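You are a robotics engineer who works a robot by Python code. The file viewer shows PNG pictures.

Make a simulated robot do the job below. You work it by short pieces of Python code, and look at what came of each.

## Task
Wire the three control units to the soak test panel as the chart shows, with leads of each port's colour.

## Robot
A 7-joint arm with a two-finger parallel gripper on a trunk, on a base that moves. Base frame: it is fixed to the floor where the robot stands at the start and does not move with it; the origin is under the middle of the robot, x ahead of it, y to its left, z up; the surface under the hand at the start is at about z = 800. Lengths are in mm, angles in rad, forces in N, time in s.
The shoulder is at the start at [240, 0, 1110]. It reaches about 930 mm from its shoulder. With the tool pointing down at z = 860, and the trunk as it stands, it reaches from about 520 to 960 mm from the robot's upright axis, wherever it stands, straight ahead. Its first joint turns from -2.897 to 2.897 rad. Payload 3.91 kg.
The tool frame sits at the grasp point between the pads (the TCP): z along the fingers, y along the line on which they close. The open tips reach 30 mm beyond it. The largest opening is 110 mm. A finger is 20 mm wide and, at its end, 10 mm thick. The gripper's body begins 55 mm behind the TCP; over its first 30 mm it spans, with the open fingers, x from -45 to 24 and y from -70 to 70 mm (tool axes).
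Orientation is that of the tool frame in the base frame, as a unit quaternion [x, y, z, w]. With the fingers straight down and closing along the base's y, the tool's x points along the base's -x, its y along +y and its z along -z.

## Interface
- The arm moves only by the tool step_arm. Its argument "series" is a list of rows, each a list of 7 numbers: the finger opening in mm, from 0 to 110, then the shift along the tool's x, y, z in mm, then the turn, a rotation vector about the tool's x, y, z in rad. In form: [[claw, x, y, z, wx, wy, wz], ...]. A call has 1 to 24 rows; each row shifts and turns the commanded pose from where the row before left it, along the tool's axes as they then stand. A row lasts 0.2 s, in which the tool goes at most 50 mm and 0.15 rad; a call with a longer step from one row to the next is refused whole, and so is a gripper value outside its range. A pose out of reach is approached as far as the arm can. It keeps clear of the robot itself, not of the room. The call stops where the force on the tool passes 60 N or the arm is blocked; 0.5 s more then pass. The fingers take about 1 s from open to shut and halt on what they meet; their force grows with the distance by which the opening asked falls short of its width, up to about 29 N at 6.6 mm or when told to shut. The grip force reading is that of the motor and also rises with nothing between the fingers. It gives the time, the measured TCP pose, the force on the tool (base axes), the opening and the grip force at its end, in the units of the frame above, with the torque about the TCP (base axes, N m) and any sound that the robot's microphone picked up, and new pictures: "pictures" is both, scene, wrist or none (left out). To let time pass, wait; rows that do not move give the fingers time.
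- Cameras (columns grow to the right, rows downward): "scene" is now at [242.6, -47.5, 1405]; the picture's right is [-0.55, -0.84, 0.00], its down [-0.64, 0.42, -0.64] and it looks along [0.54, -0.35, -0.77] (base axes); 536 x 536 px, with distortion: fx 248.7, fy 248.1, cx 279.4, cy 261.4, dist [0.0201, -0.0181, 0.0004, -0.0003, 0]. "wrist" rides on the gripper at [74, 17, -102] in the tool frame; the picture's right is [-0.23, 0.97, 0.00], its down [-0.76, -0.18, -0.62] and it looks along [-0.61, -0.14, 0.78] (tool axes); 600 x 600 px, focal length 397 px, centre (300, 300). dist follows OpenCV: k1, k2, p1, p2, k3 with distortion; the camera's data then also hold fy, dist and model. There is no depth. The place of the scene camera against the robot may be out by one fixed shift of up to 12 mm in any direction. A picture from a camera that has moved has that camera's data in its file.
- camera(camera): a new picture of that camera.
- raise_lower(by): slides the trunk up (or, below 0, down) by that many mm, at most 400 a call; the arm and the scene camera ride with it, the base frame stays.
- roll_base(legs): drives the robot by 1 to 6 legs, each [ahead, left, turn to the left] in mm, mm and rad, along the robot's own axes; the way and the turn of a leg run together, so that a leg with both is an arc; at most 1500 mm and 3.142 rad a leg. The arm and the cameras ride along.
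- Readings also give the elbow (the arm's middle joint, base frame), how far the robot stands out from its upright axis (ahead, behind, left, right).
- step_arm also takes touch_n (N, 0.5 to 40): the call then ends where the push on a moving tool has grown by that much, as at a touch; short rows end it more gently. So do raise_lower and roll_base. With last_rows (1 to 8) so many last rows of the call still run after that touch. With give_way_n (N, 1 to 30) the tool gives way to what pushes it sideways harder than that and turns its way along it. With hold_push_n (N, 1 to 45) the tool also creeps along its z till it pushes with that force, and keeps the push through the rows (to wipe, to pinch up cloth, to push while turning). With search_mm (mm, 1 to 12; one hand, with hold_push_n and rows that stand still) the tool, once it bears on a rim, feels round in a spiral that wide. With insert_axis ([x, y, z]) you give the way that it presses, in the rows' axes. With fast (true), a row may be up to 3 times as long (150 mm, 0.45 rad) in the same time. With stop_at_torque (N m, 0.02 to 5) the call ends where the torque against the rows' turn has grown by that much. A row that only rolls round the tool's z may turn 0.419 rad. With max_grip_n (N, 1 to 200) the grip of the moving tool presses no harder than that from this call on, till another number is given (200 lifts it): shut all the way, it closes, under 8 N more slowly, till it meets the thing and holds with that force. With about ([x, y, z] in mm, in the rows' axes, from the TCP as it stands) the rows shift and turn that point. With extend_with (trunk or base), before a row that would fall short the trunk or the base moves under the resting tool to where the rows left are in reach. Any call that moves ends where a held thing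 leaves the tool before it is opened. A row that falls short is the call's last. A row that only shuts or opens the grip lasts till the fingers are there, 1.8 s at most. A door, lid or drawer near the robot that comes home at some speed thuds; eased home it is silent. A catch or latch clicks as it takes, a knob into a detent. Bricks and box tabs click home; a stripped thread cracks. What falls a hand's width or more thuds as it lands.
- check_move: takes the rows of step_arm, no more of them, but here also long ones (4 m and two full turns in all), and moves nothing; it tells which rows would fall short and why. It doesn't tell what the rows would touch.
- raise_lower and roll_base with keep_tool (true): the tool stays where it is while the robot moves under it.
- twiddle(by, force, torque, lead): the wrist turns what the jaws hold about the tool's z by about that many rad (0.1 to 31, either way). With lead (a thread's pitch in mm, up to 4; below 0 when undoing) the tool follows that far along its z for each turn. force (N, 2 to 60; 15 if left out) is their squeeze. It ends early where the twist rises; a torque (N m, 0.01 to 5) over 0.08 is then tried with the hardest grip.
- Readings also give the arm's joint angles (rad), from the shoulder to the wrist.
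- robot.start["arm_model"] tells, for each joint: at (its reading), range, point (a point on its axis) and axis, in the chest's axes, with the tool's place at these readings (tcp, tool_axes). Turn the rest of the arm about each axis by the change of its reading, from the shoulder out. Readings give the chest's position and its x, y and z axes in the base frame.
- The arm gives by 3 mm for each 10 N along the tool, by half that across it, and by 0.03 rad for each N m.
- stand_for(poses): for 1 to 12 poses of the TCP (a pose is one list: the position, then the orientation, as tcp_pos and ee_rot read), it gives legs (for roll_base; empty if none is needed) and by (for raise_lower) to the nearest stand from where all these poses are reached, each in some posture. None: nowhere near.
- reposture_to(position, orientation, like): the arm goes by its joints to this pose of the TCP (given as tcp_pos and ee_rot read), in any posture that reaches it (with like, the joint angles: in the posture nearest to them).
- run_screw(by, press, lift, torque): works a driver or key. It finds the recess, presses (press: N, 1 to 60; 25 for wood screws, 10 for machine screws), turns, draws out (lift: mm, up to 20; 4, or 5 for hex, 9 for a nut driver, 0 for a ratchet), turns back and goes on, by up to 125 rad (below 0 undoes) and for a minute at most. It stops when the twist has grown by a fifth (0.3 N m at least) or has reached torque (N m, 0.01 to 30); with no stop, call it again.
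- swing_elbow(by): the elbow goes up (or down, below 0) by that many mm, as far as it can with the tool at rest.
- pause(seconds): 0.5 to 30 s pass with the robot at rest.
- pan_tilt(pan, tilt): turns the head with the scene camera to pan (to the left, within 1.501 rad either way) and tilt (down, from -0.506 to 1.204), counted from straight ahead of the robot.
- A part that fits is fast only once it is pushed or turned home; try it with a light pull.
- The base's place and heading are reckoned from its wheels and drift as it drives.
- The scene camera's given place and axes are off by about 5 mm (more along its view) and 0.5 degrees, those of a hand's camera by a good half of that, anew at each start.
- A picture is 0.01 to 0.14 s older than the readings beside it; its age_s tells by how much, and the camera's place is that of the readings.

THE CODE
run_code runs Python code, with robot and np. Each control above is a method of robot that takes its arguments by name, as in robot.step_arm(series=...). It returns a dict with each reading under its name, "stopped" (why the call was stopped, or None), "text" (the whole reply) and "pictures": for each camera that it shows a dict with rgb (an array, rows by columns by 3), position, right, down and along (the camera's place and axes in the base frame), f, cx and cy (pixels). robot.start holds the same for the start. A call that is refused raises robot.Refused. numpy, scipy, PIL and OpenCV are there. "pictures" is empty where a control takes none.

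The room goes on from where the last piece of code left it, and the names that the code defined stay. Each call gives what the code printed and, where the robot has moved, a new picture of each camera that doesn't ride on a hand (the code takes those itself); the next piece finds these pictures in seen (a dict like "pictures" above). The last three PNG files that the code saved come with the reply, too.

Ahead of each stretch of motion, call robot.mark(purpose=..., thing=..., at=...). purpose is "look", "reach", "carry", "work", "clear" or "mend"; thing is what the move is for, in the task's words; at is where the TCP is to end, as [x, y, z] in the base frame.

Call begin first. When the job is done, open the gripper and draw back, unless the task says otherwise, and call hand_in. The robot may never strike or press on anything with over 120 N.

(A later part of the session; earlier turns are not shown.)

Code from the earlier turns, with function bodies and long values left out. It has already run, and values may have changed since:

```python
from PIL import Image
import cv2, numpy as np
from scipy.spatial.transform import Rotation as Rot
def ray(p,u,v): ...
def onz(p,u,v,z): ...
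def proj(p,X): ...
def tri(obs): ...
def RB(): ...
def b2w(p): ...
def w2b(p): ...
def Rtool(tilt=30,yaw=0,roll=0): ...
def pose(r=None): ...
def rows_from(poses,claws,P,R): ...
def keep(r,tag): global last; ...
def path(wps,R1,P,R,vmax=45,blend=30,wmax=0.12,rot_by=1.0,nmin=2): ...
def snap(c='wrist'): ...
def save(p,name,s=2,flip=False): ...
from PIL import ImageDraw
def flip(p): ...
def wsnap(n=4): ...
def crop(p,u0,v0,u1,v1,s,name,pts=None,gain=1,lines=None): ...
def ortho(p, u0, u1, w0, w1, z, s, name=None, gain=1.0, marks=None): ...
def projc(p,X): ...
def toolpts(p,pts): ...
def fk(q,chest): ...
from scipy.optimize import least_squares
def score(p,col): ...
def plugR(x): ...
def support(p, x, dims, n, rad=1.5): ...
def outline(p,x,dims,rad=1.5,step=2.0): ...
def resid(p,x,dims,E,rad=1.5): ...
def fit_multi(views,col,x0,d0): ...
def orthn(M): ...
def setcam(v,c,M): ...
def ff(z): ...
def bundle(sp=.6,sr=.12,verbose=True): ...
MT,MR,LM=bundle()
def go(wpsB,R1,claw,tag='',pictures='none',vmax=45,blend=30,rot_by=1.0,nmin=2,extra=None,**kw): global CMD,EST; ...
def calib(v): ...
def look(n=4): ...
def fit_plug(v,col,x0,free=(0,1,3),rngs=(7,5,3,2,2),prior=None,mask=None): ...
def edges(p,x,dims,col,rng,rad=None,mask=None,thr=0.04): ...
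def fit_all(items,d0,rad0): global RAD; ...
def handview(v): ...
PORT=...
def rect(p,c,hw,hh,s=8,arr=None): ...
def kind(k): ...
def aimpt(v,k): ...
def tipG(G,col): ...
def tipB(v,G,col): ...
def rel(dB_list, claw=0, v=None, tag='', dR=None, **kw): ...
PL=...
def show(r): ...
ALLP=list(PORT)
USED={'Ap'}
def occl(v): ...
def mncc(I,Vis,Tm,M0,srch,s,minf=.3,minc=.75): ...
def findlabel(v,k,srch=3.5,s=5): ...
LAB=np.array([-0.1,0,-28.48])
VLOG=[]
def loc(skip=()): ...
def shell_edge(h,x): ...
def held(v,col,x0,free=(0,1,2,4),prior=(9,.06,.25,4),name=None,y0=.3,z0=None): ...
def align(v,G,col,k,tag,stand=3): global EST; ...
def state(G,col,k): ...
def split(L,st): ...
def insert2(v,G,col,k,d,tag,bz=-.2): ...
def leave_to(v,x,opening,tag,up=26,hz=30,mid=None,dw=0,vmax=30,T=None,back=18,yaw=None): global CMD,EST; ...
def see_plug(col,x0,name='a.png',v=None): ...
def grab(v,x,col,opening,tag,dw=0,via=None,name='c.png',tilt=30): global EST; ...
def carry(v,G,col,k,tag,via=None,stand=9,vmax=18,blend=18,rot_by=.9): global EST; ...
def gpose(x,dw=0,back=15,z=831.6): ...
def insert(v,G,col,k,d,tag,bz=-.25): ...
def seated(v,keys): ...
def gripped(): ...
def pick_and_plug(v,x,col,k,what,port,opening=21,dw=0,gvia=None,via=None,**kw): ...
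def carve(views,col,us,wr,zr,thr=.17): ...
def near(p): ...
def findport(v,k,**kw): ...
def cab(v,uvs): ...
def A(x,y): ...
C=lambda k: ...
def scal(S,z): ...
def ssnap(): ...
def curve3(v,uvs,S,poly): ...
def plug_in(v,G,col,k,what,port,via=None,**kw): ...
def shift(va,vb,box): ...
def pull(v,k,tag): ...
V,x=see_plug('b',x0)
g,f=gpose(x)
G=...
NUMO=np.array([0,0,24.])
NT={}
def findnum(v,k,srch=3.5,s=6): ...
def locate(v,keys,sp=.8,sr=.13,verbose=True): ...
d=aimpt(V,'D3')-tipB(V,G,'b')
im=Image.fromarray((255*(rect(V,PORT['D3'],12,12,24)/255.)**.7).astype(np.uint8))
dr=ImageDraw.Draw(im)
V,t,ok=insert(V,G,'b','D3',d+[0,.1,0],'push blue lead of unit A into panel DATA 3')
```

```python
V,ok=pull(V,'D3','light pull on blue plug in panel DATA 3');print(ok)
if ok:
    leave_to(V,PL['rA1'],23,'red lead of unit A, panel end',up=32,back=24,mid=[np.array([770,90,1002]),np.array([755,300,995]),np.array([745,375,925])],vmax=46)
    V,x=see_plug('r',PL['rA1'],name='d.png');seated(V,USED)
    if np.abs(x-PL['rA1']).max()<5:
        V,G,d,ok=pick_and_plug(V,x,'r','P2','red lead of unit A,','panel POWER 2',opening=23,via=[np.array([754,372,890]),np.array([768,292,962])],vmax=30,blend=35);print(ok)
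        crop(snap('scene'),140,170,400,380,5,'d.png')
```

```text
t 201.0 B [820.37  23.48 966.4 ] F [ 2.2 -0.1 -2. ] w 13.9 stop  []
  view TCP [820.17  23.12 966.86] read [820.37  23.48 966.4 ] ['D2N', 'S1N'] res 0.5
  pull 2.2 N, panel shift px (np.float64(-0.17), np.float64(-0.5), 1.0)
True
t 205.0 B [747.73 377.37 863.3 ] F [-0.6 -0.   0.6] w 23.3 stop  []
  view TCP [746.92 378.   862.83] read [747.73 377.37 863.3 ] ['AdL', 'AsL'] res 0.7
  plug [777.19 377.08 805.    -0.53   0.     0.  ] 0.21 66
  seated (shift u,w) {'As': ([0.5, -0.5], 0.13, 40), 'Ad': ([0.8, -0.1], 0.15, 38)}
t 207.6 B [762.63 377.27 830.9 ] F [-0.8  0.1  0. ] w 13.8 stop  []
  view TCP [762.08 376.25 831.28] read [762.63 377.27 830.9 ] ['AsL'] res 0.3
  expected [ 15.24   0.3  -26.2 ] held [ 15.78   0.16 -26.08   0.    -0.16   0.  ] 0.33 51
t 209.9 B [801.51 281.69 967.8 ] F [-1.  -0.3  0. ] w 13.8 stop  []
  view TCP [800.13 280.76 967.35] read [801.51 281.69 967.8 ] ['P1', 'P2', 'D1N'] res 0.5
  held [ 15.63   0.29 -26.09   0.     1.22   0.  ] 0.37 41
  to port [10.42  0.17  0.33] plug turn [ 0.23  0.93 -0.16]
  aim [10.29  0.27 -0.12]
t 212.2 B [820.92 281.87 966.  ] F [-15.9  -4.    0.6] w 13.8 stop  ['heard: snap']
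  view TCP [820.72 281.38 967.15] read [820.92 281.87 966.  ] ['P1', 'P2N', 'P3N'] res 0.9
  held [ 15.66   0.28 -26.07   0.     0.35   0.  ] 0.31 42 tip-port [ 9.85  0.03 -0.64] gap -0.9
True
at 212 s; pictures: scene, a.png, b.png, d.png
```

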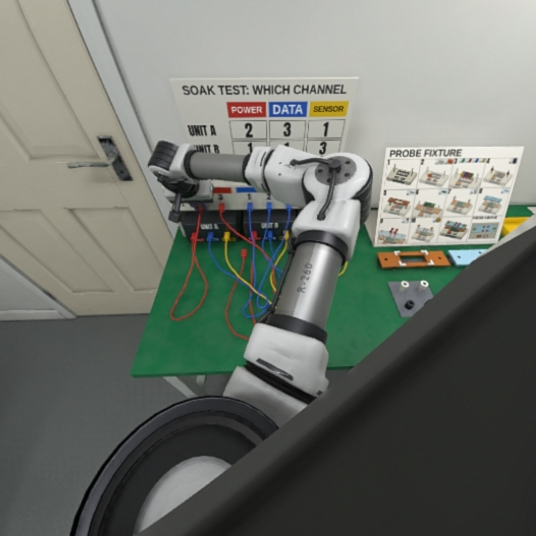

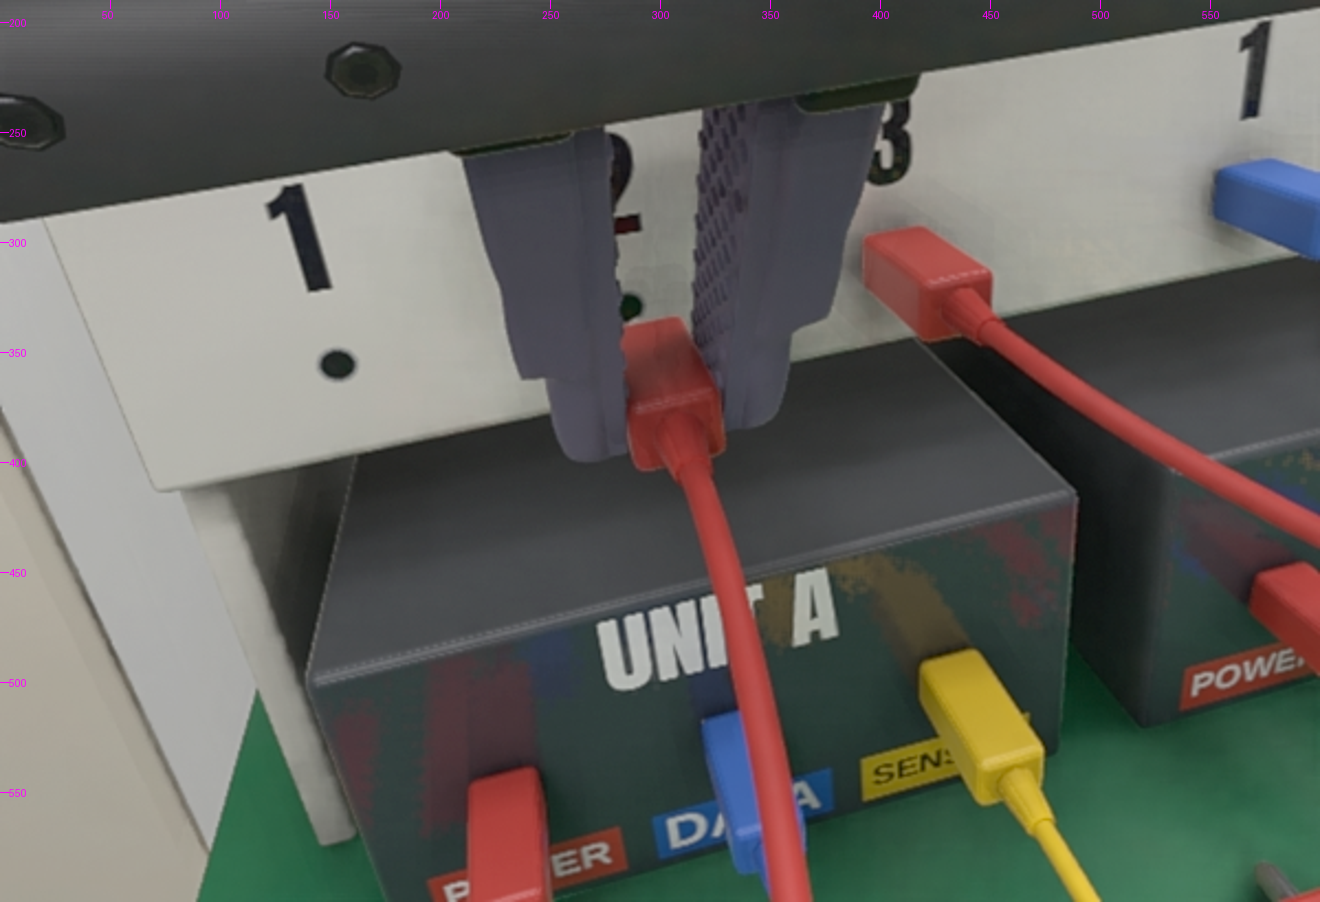

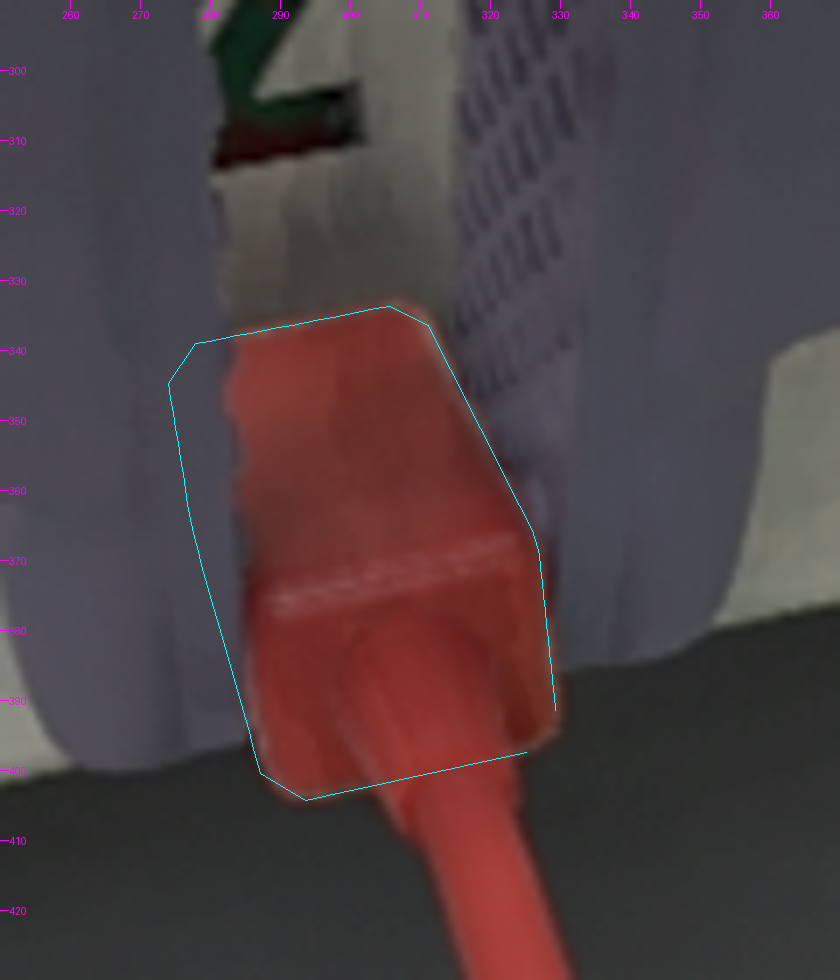

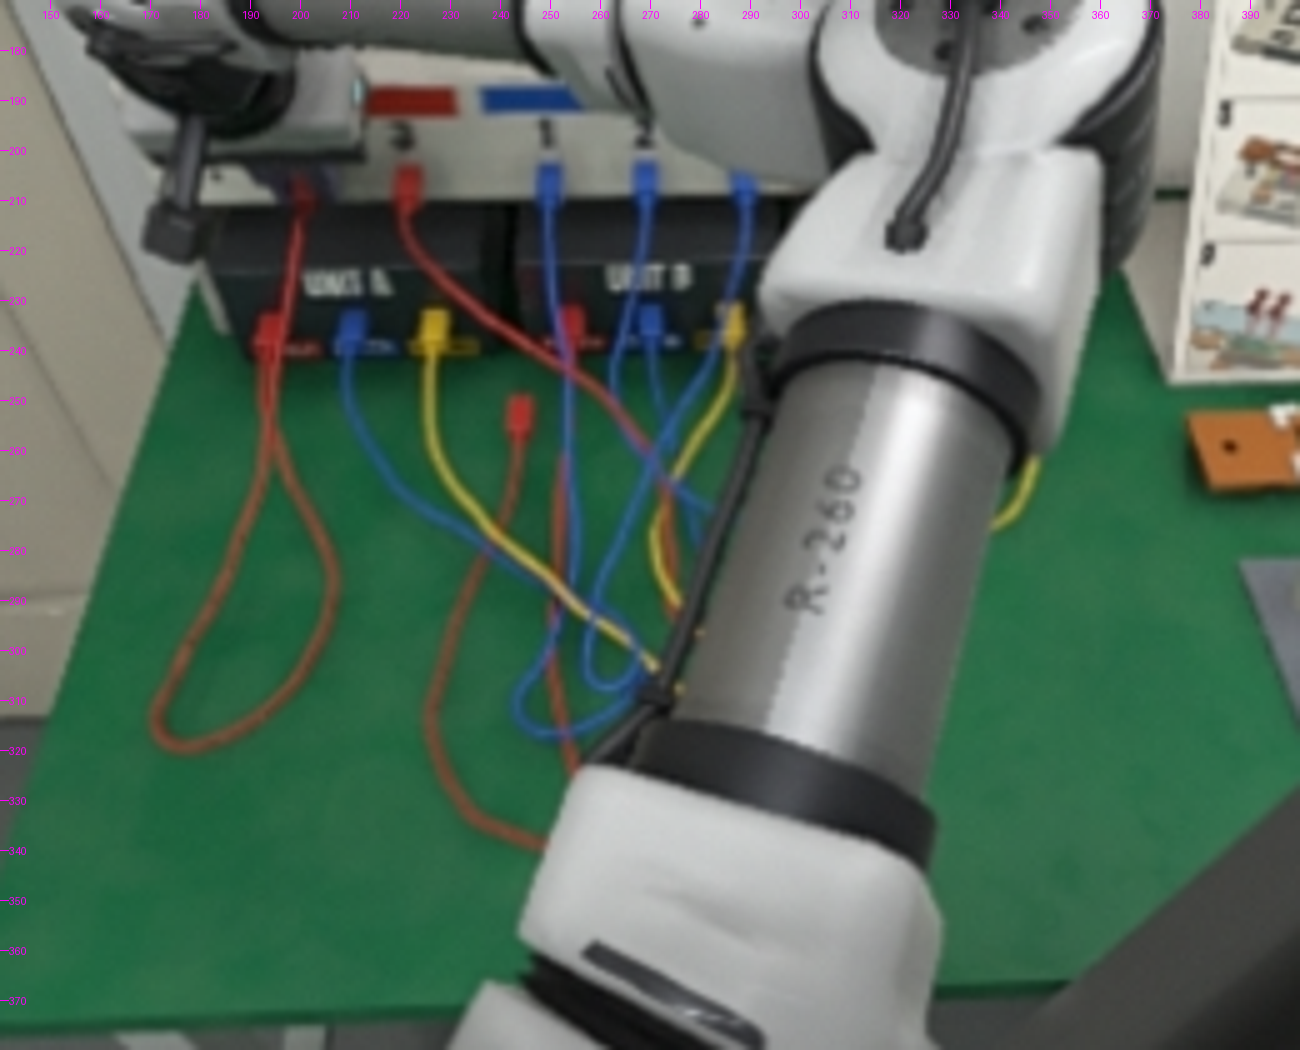

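```python
V,ok=pull(V,'P2','light pull on red plug in panel POWER 2');print(ok)
if ok:
    x0=np.array([769,167.5,805,.3,0,0])
    leave_to(V,x0,21,'red lead of unit B, panel end',up=30,back=24,mid=[np.array([730,235,985]),np.array([692,176,925])],T=np.array([712,171,860.]),vmax=36)
    V,x=see_plug('r',x0);seated(V,USED)
    crop(snap('scene'),140,170,400,380,5,'d.png')
```

```text
t 213.1 B [821.19 281.8  967.1 ] F [ 3.8  0.4 -0.7] w 13.8 stop  []
  view TCP [820.1  281.08 966.63] read [821.19 281.8  967.1 ] ['P1', 'P3N'] res 0.4
  pull 3.8 N, panel shift px (np.float64(-0.5), np.float64(-0.5), 0.98)
True
t 216.9 B [712.36 170.74 861.7 ] F [ 1.  -1.3 -0.6] w 21.2 stop  []
  view TCP [711.85 170.66 861.06] read [712.36 170.74 861.7 ] ['BsL'] res 0.1
  plug [769.6  167.3  805.    -0.75   0.     0.  ] 0.2 55
  seated (shift u,w) {'As': ([-0.2, 0.3], 0.23, 31), 'Ad': ([-0.4, 0.5], 0.14, 49), 'Bs': ([2.2, -1.5], 0.15, 16)}
at 217 s; pictures: scene, a.png, d.png
```

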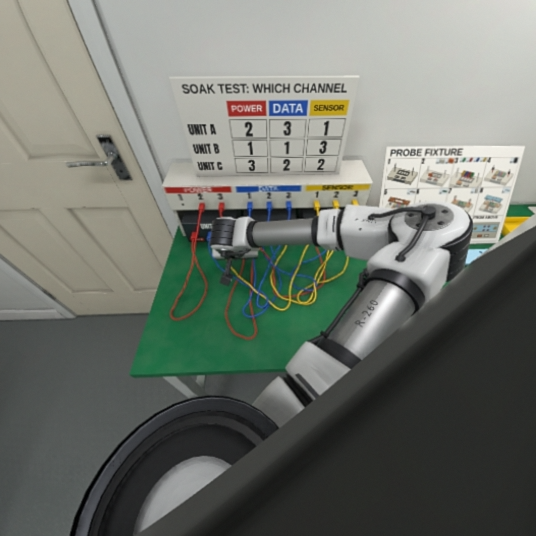

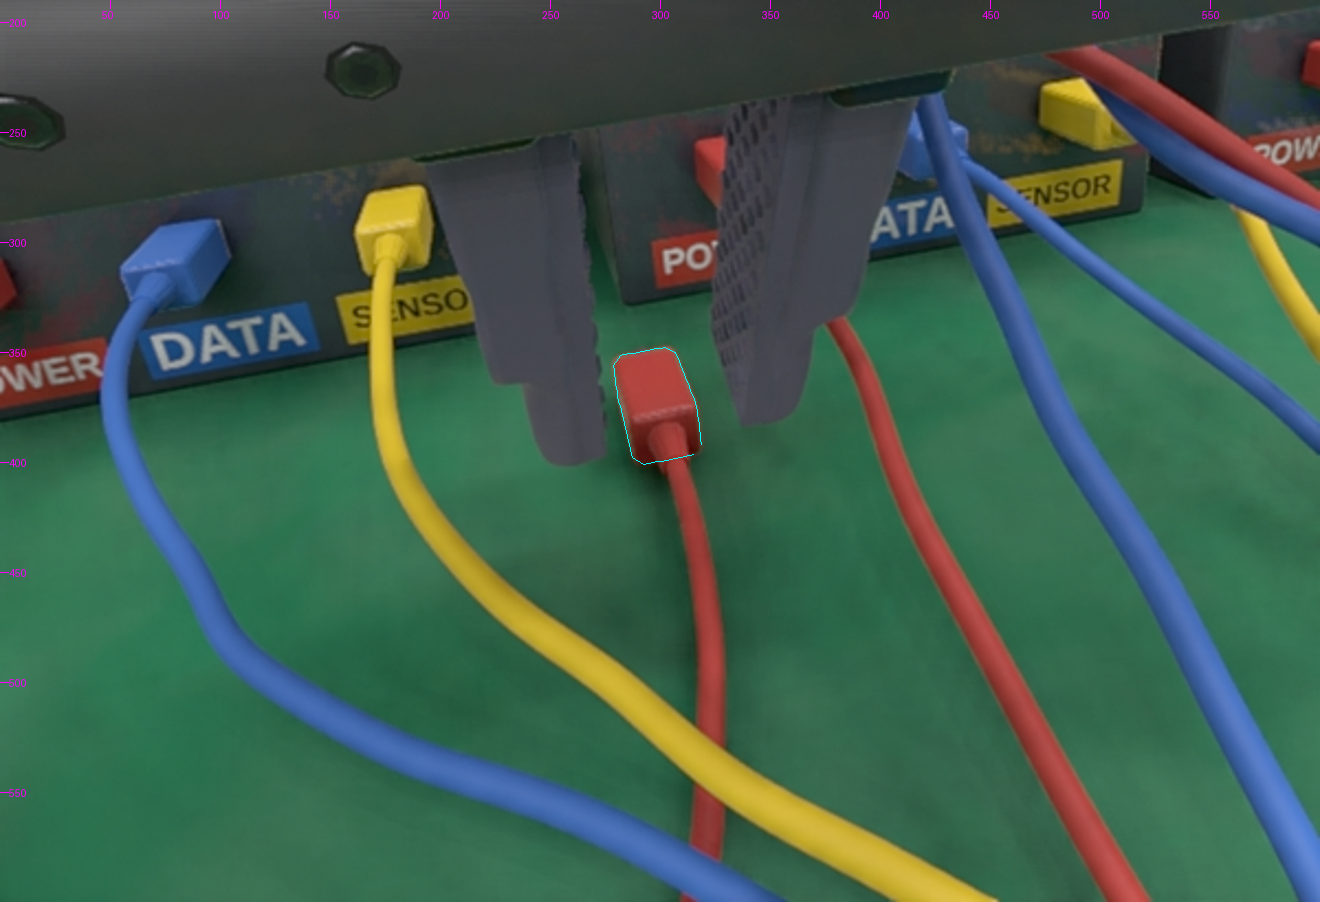

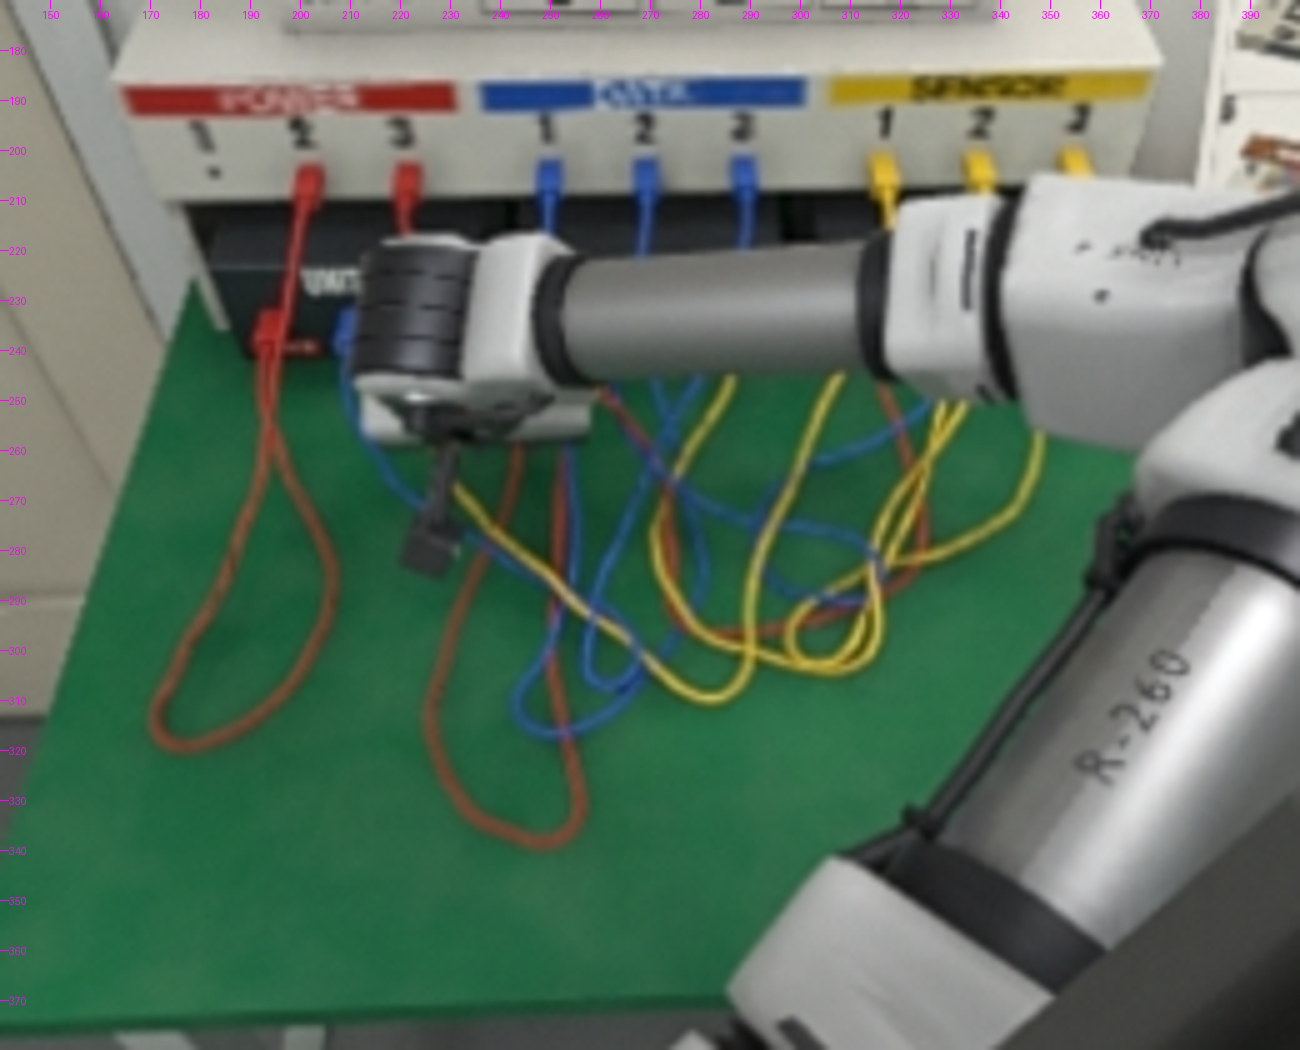

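```python
x[3]=0;g,f=gpose(x)
V,G=grab(V,x,'r',22,'red lead of unit B, panel end',via=[np.array([738,g[1],848])])
crop(V,0,190,600,600,2.2,'a.png',gain=1.4)
if gripped():
    T=np.array([692,205,960.]);EST=(V['Pe'],V['Re'])
    robot.mark(purpose='carry',thing='red lead of unit B to panel POWER 1',at=list(b2w([801,339,967])))
    go([np.array([742,168,846]),np.array([690,175,866]),T],Rtool(30,0),0,'lift',vmax=22,blend=25)
    V=loc();G1,e,n=held(V,'r',G,name='b.png');print(G1,e,n)
    crop(V,0,190,600,600,2.2,'e.png',gain=1.4);crop(snap('scene'),140,170,400,380,5,'d.png')
```

```text
t 220.0 B [755.49 167.84 831.4 ] F [ 0.1 -0.2 -0.3] w 13.8 stop  []
  view TCP [754.88 168.43 831.  ] read [755.49 167.84 831.4 ] ['AdL'] res 0.2
  expected [ 14.66   0.3  -26.04] held [ 15.96   0.1  -25.81   0.    -1.19   0.  ] 0.21 52
t 222.3 B [689.66 204.8  959.5 ] F [ 0.5  0.5 -0.7] w 13.8 stop  []
  view TCP [690.55 204.8  960.24] read [689.66 204.8  959.5 ] ['P1', 'CpL'] res 0.1
[ 15.78   0.27 -25.75   0.     0.12   0.  ] 0.42 44
at 223 s; pictures: scene, b.png, e.png, d.png
```

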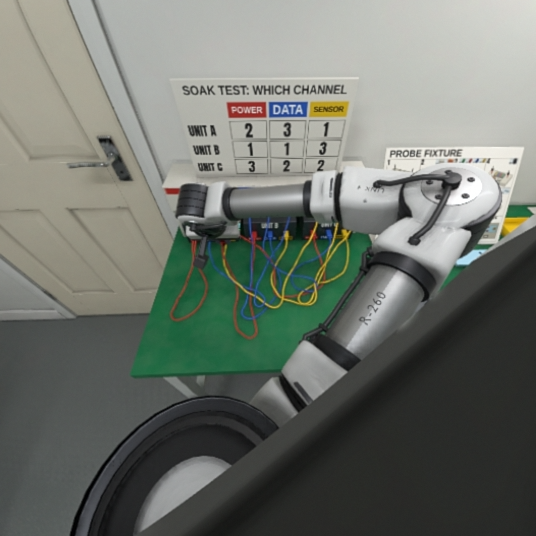

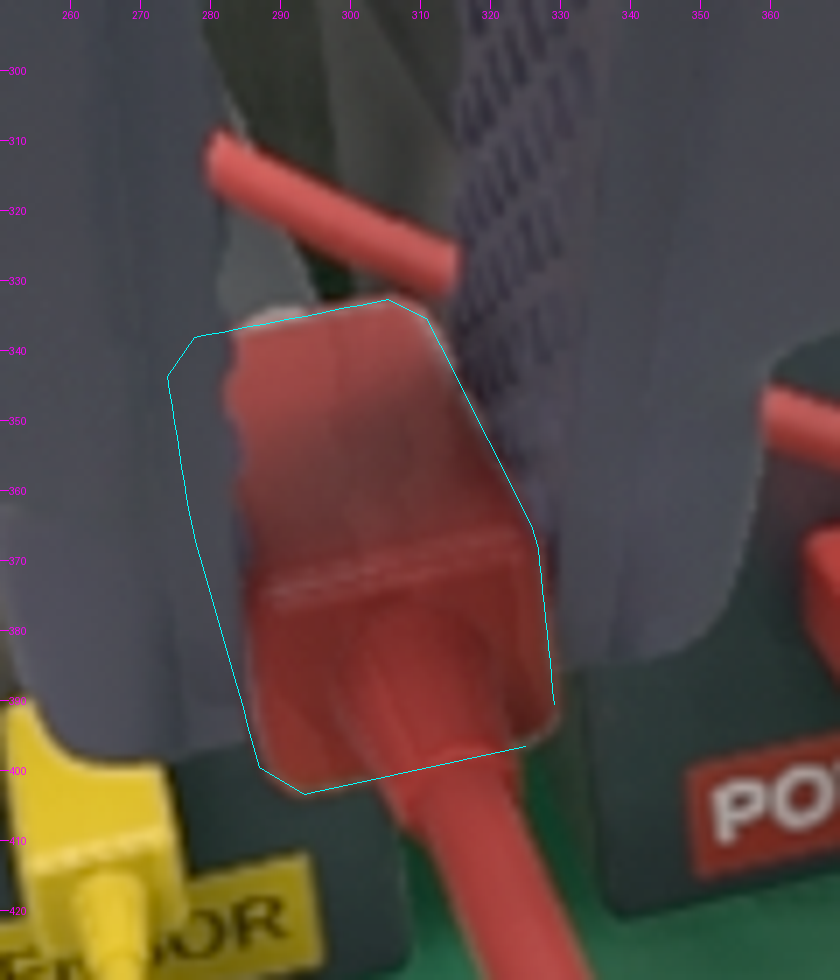

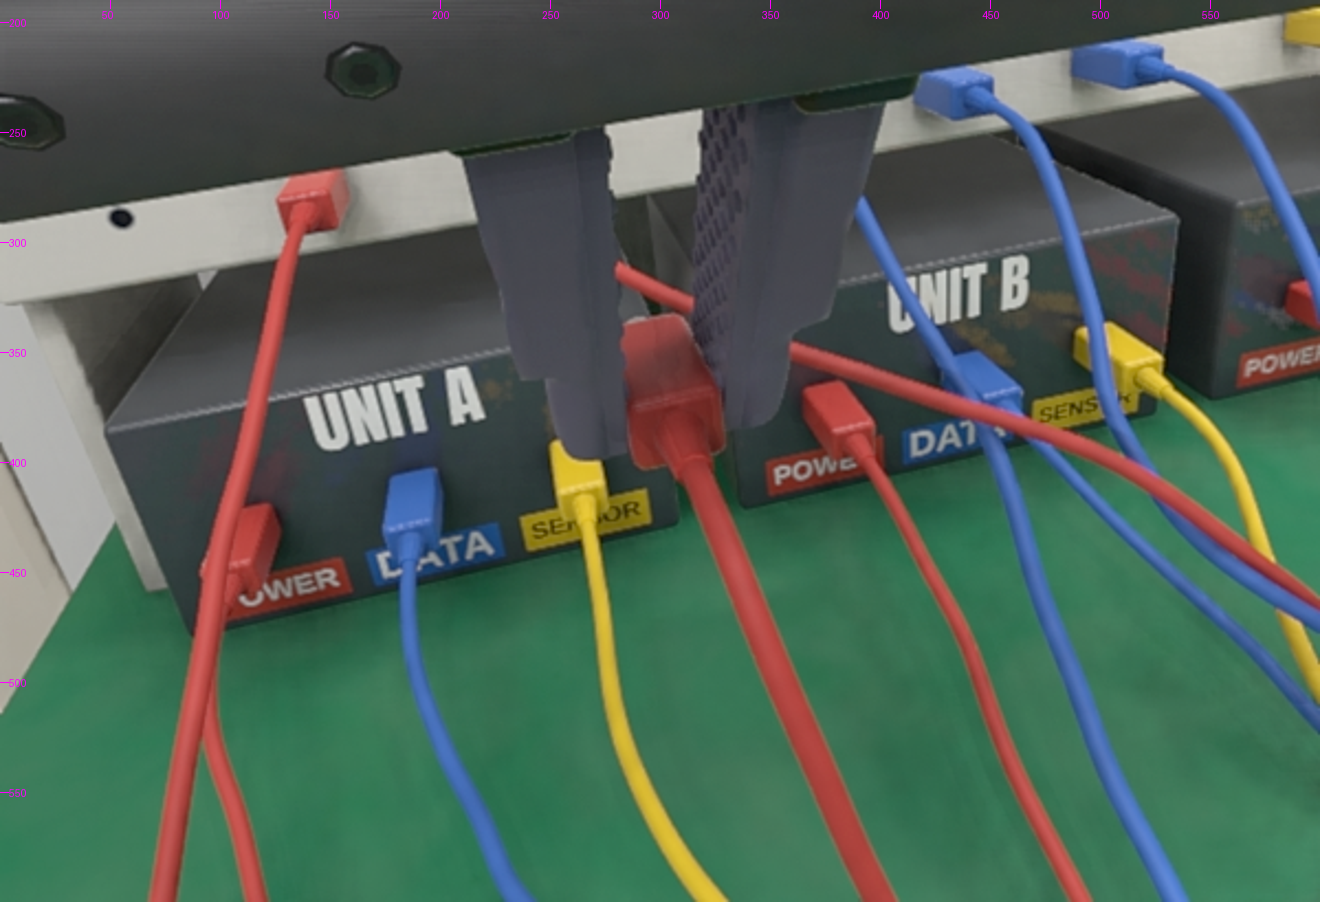

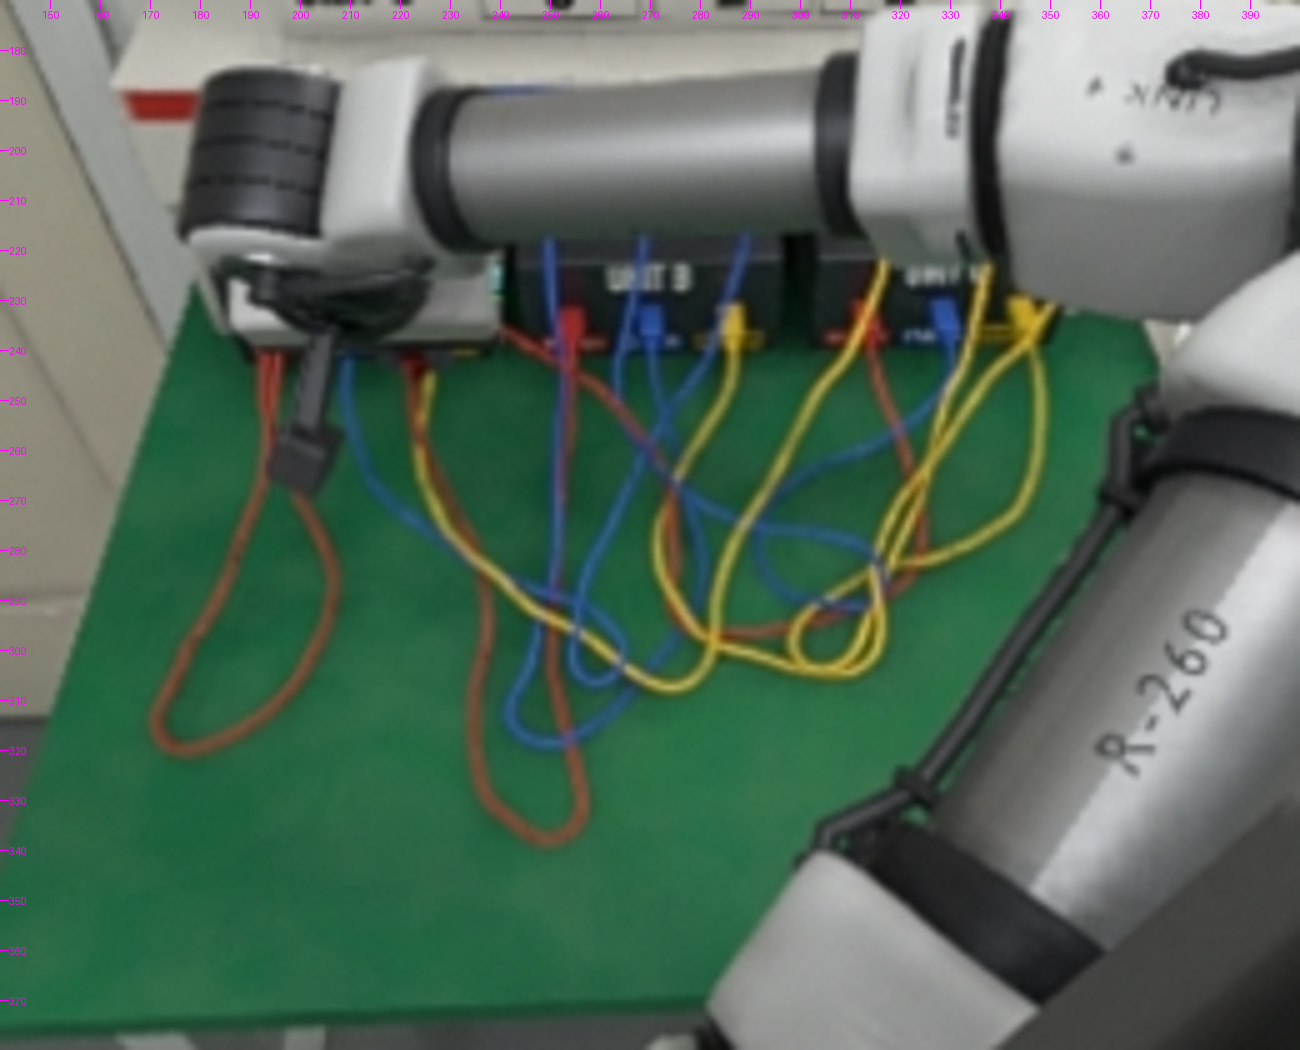

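```python
G=(G+G1)/2
V,G,d,ok=plug_in(V,G,'r','P1','red lead of unit B,','panel POWER 1',via=[np.array([712,270,982]),np.array([752,336,978])],vmax=28,blend=35);print(ok)
crop(snap('scene'),140,170,400,380,5,'d.png')
```

```text
t 224.9 B [803.47 338.16 964.8 ] F [0.  0.1 0.3] w 13.8 stop  []
  view TCP [802.08 338.66 965.13] read [803.47 338.16 964.8 ] ['P1', 'P3N'] res 0.6
  held [ 15.49   0.28 -25.72   0.     1.28   0.  ] 0.3 43
  to port [8.78 0.28 2.32] plug turn [-0.09  1.38 -0.  ]
  aim [8.47 0.36 1.78]
t 227.3 B [823.51 340.   966.7 ] F [-12.3  -0.9  -0.9] w 13.8 stop  ['heard: snap']
  view TCP [821.51 338.88 966.55] read [823.51 340.   966.7 ] ['P2N', 'P3N'] res 0.5
  held [ 15.6    0.28 -25.69   0.     0.55   0.  ] 0.28 42 tip-port [10.61 -0.39 -0.95] gap -1.6
True
at 227 s; pictures: scene, a.png, b.png, d.png
```

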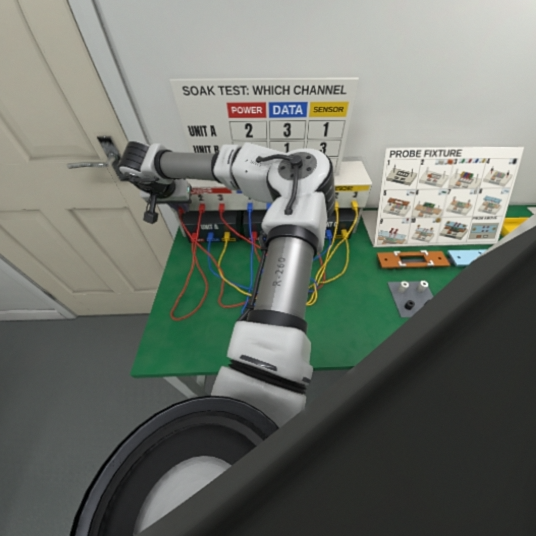

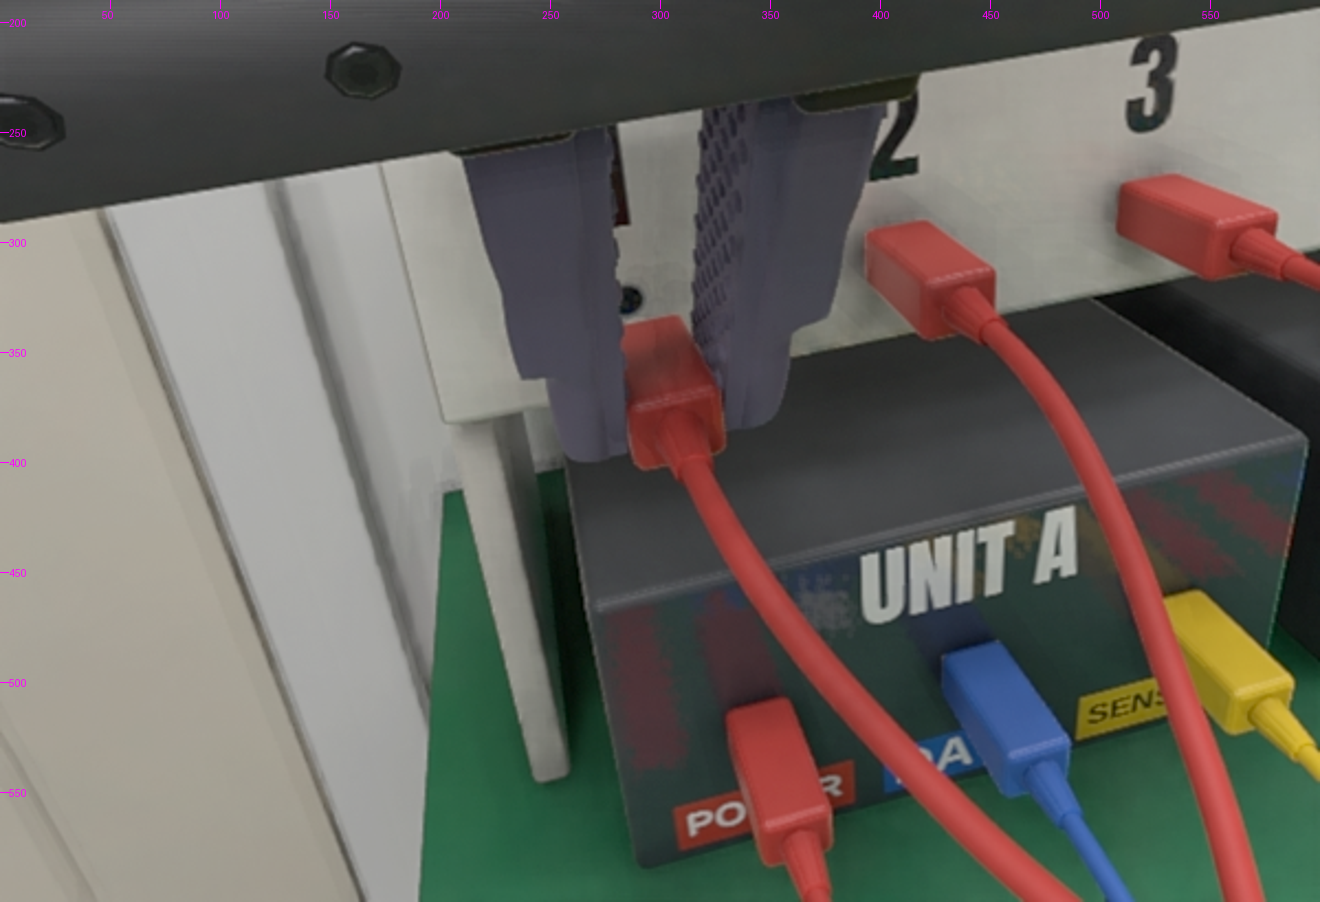

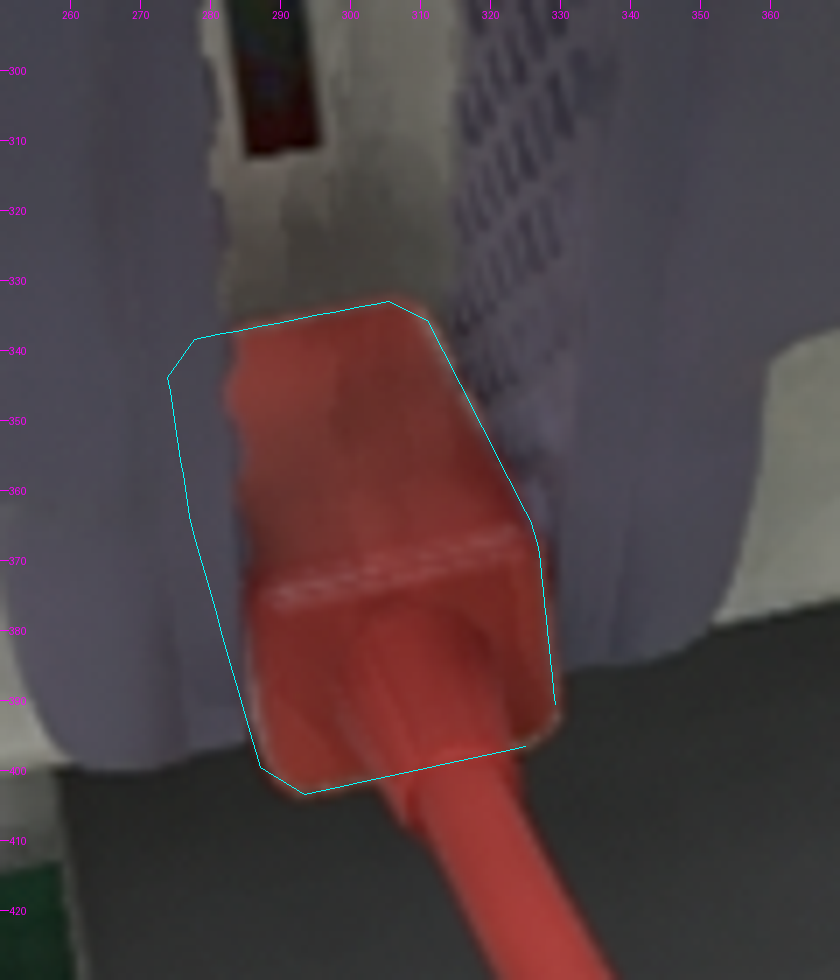

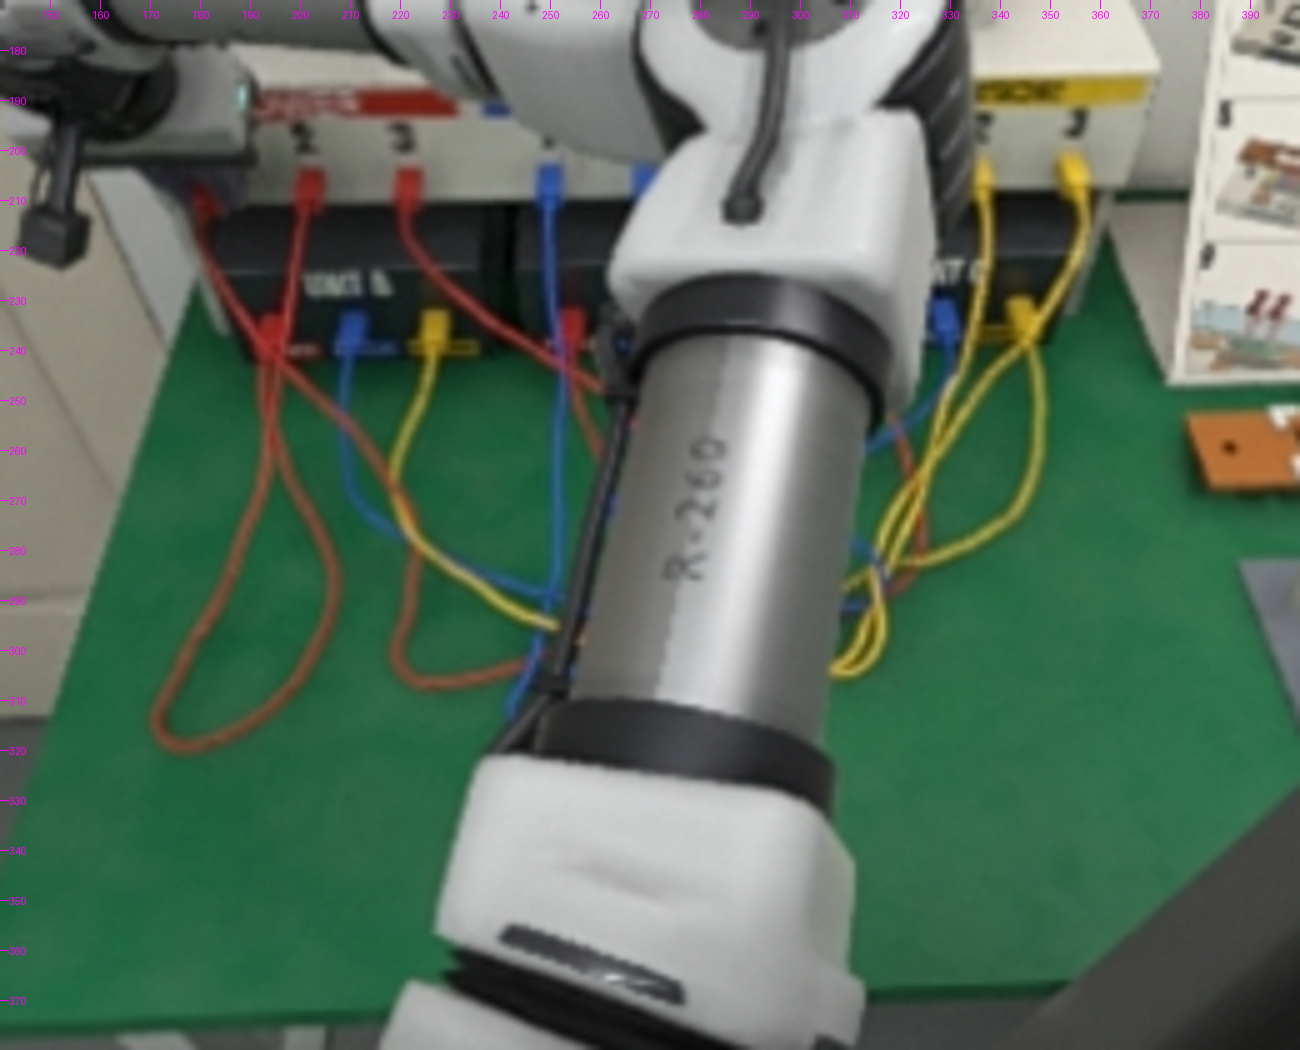

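```python
V,ok=pull(V,'P1','light pull on red plug in panel POWER 1');print(ok)
T=np.array([600,165,1045.]);P,R=pose()
c=robot.check_move(series=rows_from([(b2w([795,339,1000]),Rtool()),(b2w(T),Rtool())],[60,110],P,R))['text'];print(c)
if ok and 'every row' in c:
    robot.mark(purpose='clear',thing='let go of the last plug and draw back',at=list(b2w(T)))
    keep(robot.step_arm(series=[[22,0,0,0,0,0,0]],pictures='none'),'open')
    EST=(V['Pe']+b2w(V['off']),V['Re']);p=w2b(V['Pe'])
    go([p+[-24,0,36],T],Rtool(),lambda t:22 if t<.3 else 110,'clear',vmax=42,blend=30)
    VF=loc();seated(VF,ALLP)
    crop(VF,0,190,600,600,2.2,'a.png',gain=1.3);SF=ssnap();crop(SF,140,60,420,380,4,'d.png')
```

```text
t 228.2 B [823.2  339.93 966.3 ] F [ 1.4  0.9 -2.4] w 13.8 stop  []
  view TCP [821.35 338.71 966.08] read [823.2  339.93 966.3 ] ['P2N', 'P3N'] res 0.4
  pull 1.4 N, panel shift px (np.float64(-0.33), np.float64(-0.17), 1.0)
True
every row is in reach
t 231.4 B [ 600.99  165.32 1046.1 ] F [-0.   0.6  0.1] w 109.9 stop  []
  view TCP [ 600.14  165.14 1045.29] read [ 600.99  165.32 1046.1 ] ['P2N', 'P3N', 'D1N', 'D2N', 'D3N'] res 0.7
  seated (shift u,w) {'Ap': ([0.6, -0.2], 0.3, 22), 'Ad': ([0.6, 0.1], 0.19, 29), 'As': ([0.5, -0.1], 0.36, 29), 'Bp': ([0.4, -1.2], 0.49, 21), 'Bd': ([0.6, -0.4], 0.32, 21), 'Bs': ([0.6, -0.8], 0.1, 20), 'Cp': ([0.5, -0.5], 0.06, 21), 'Cd': ([0.4, -0.8], 0.1, 18), 'Cs': ([0.6, -1.2], 0.12, 19), 'P2': ([-0.9, 0.1], 0.21, 19), 'P3': ([-0.5, -0.4], 0.6, 25), 'D1': ([-0.3, -0.2], 0.57, 24), 'D2': ([-0.5, 0.7], 0.14, 19), 'D3': ([-0.0, 0.2], 0.14, 19), 'S3': ([-0.5, -0.0], 0.13, 20)}
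at 231 s; pictures: scene, a.png, d.png
```

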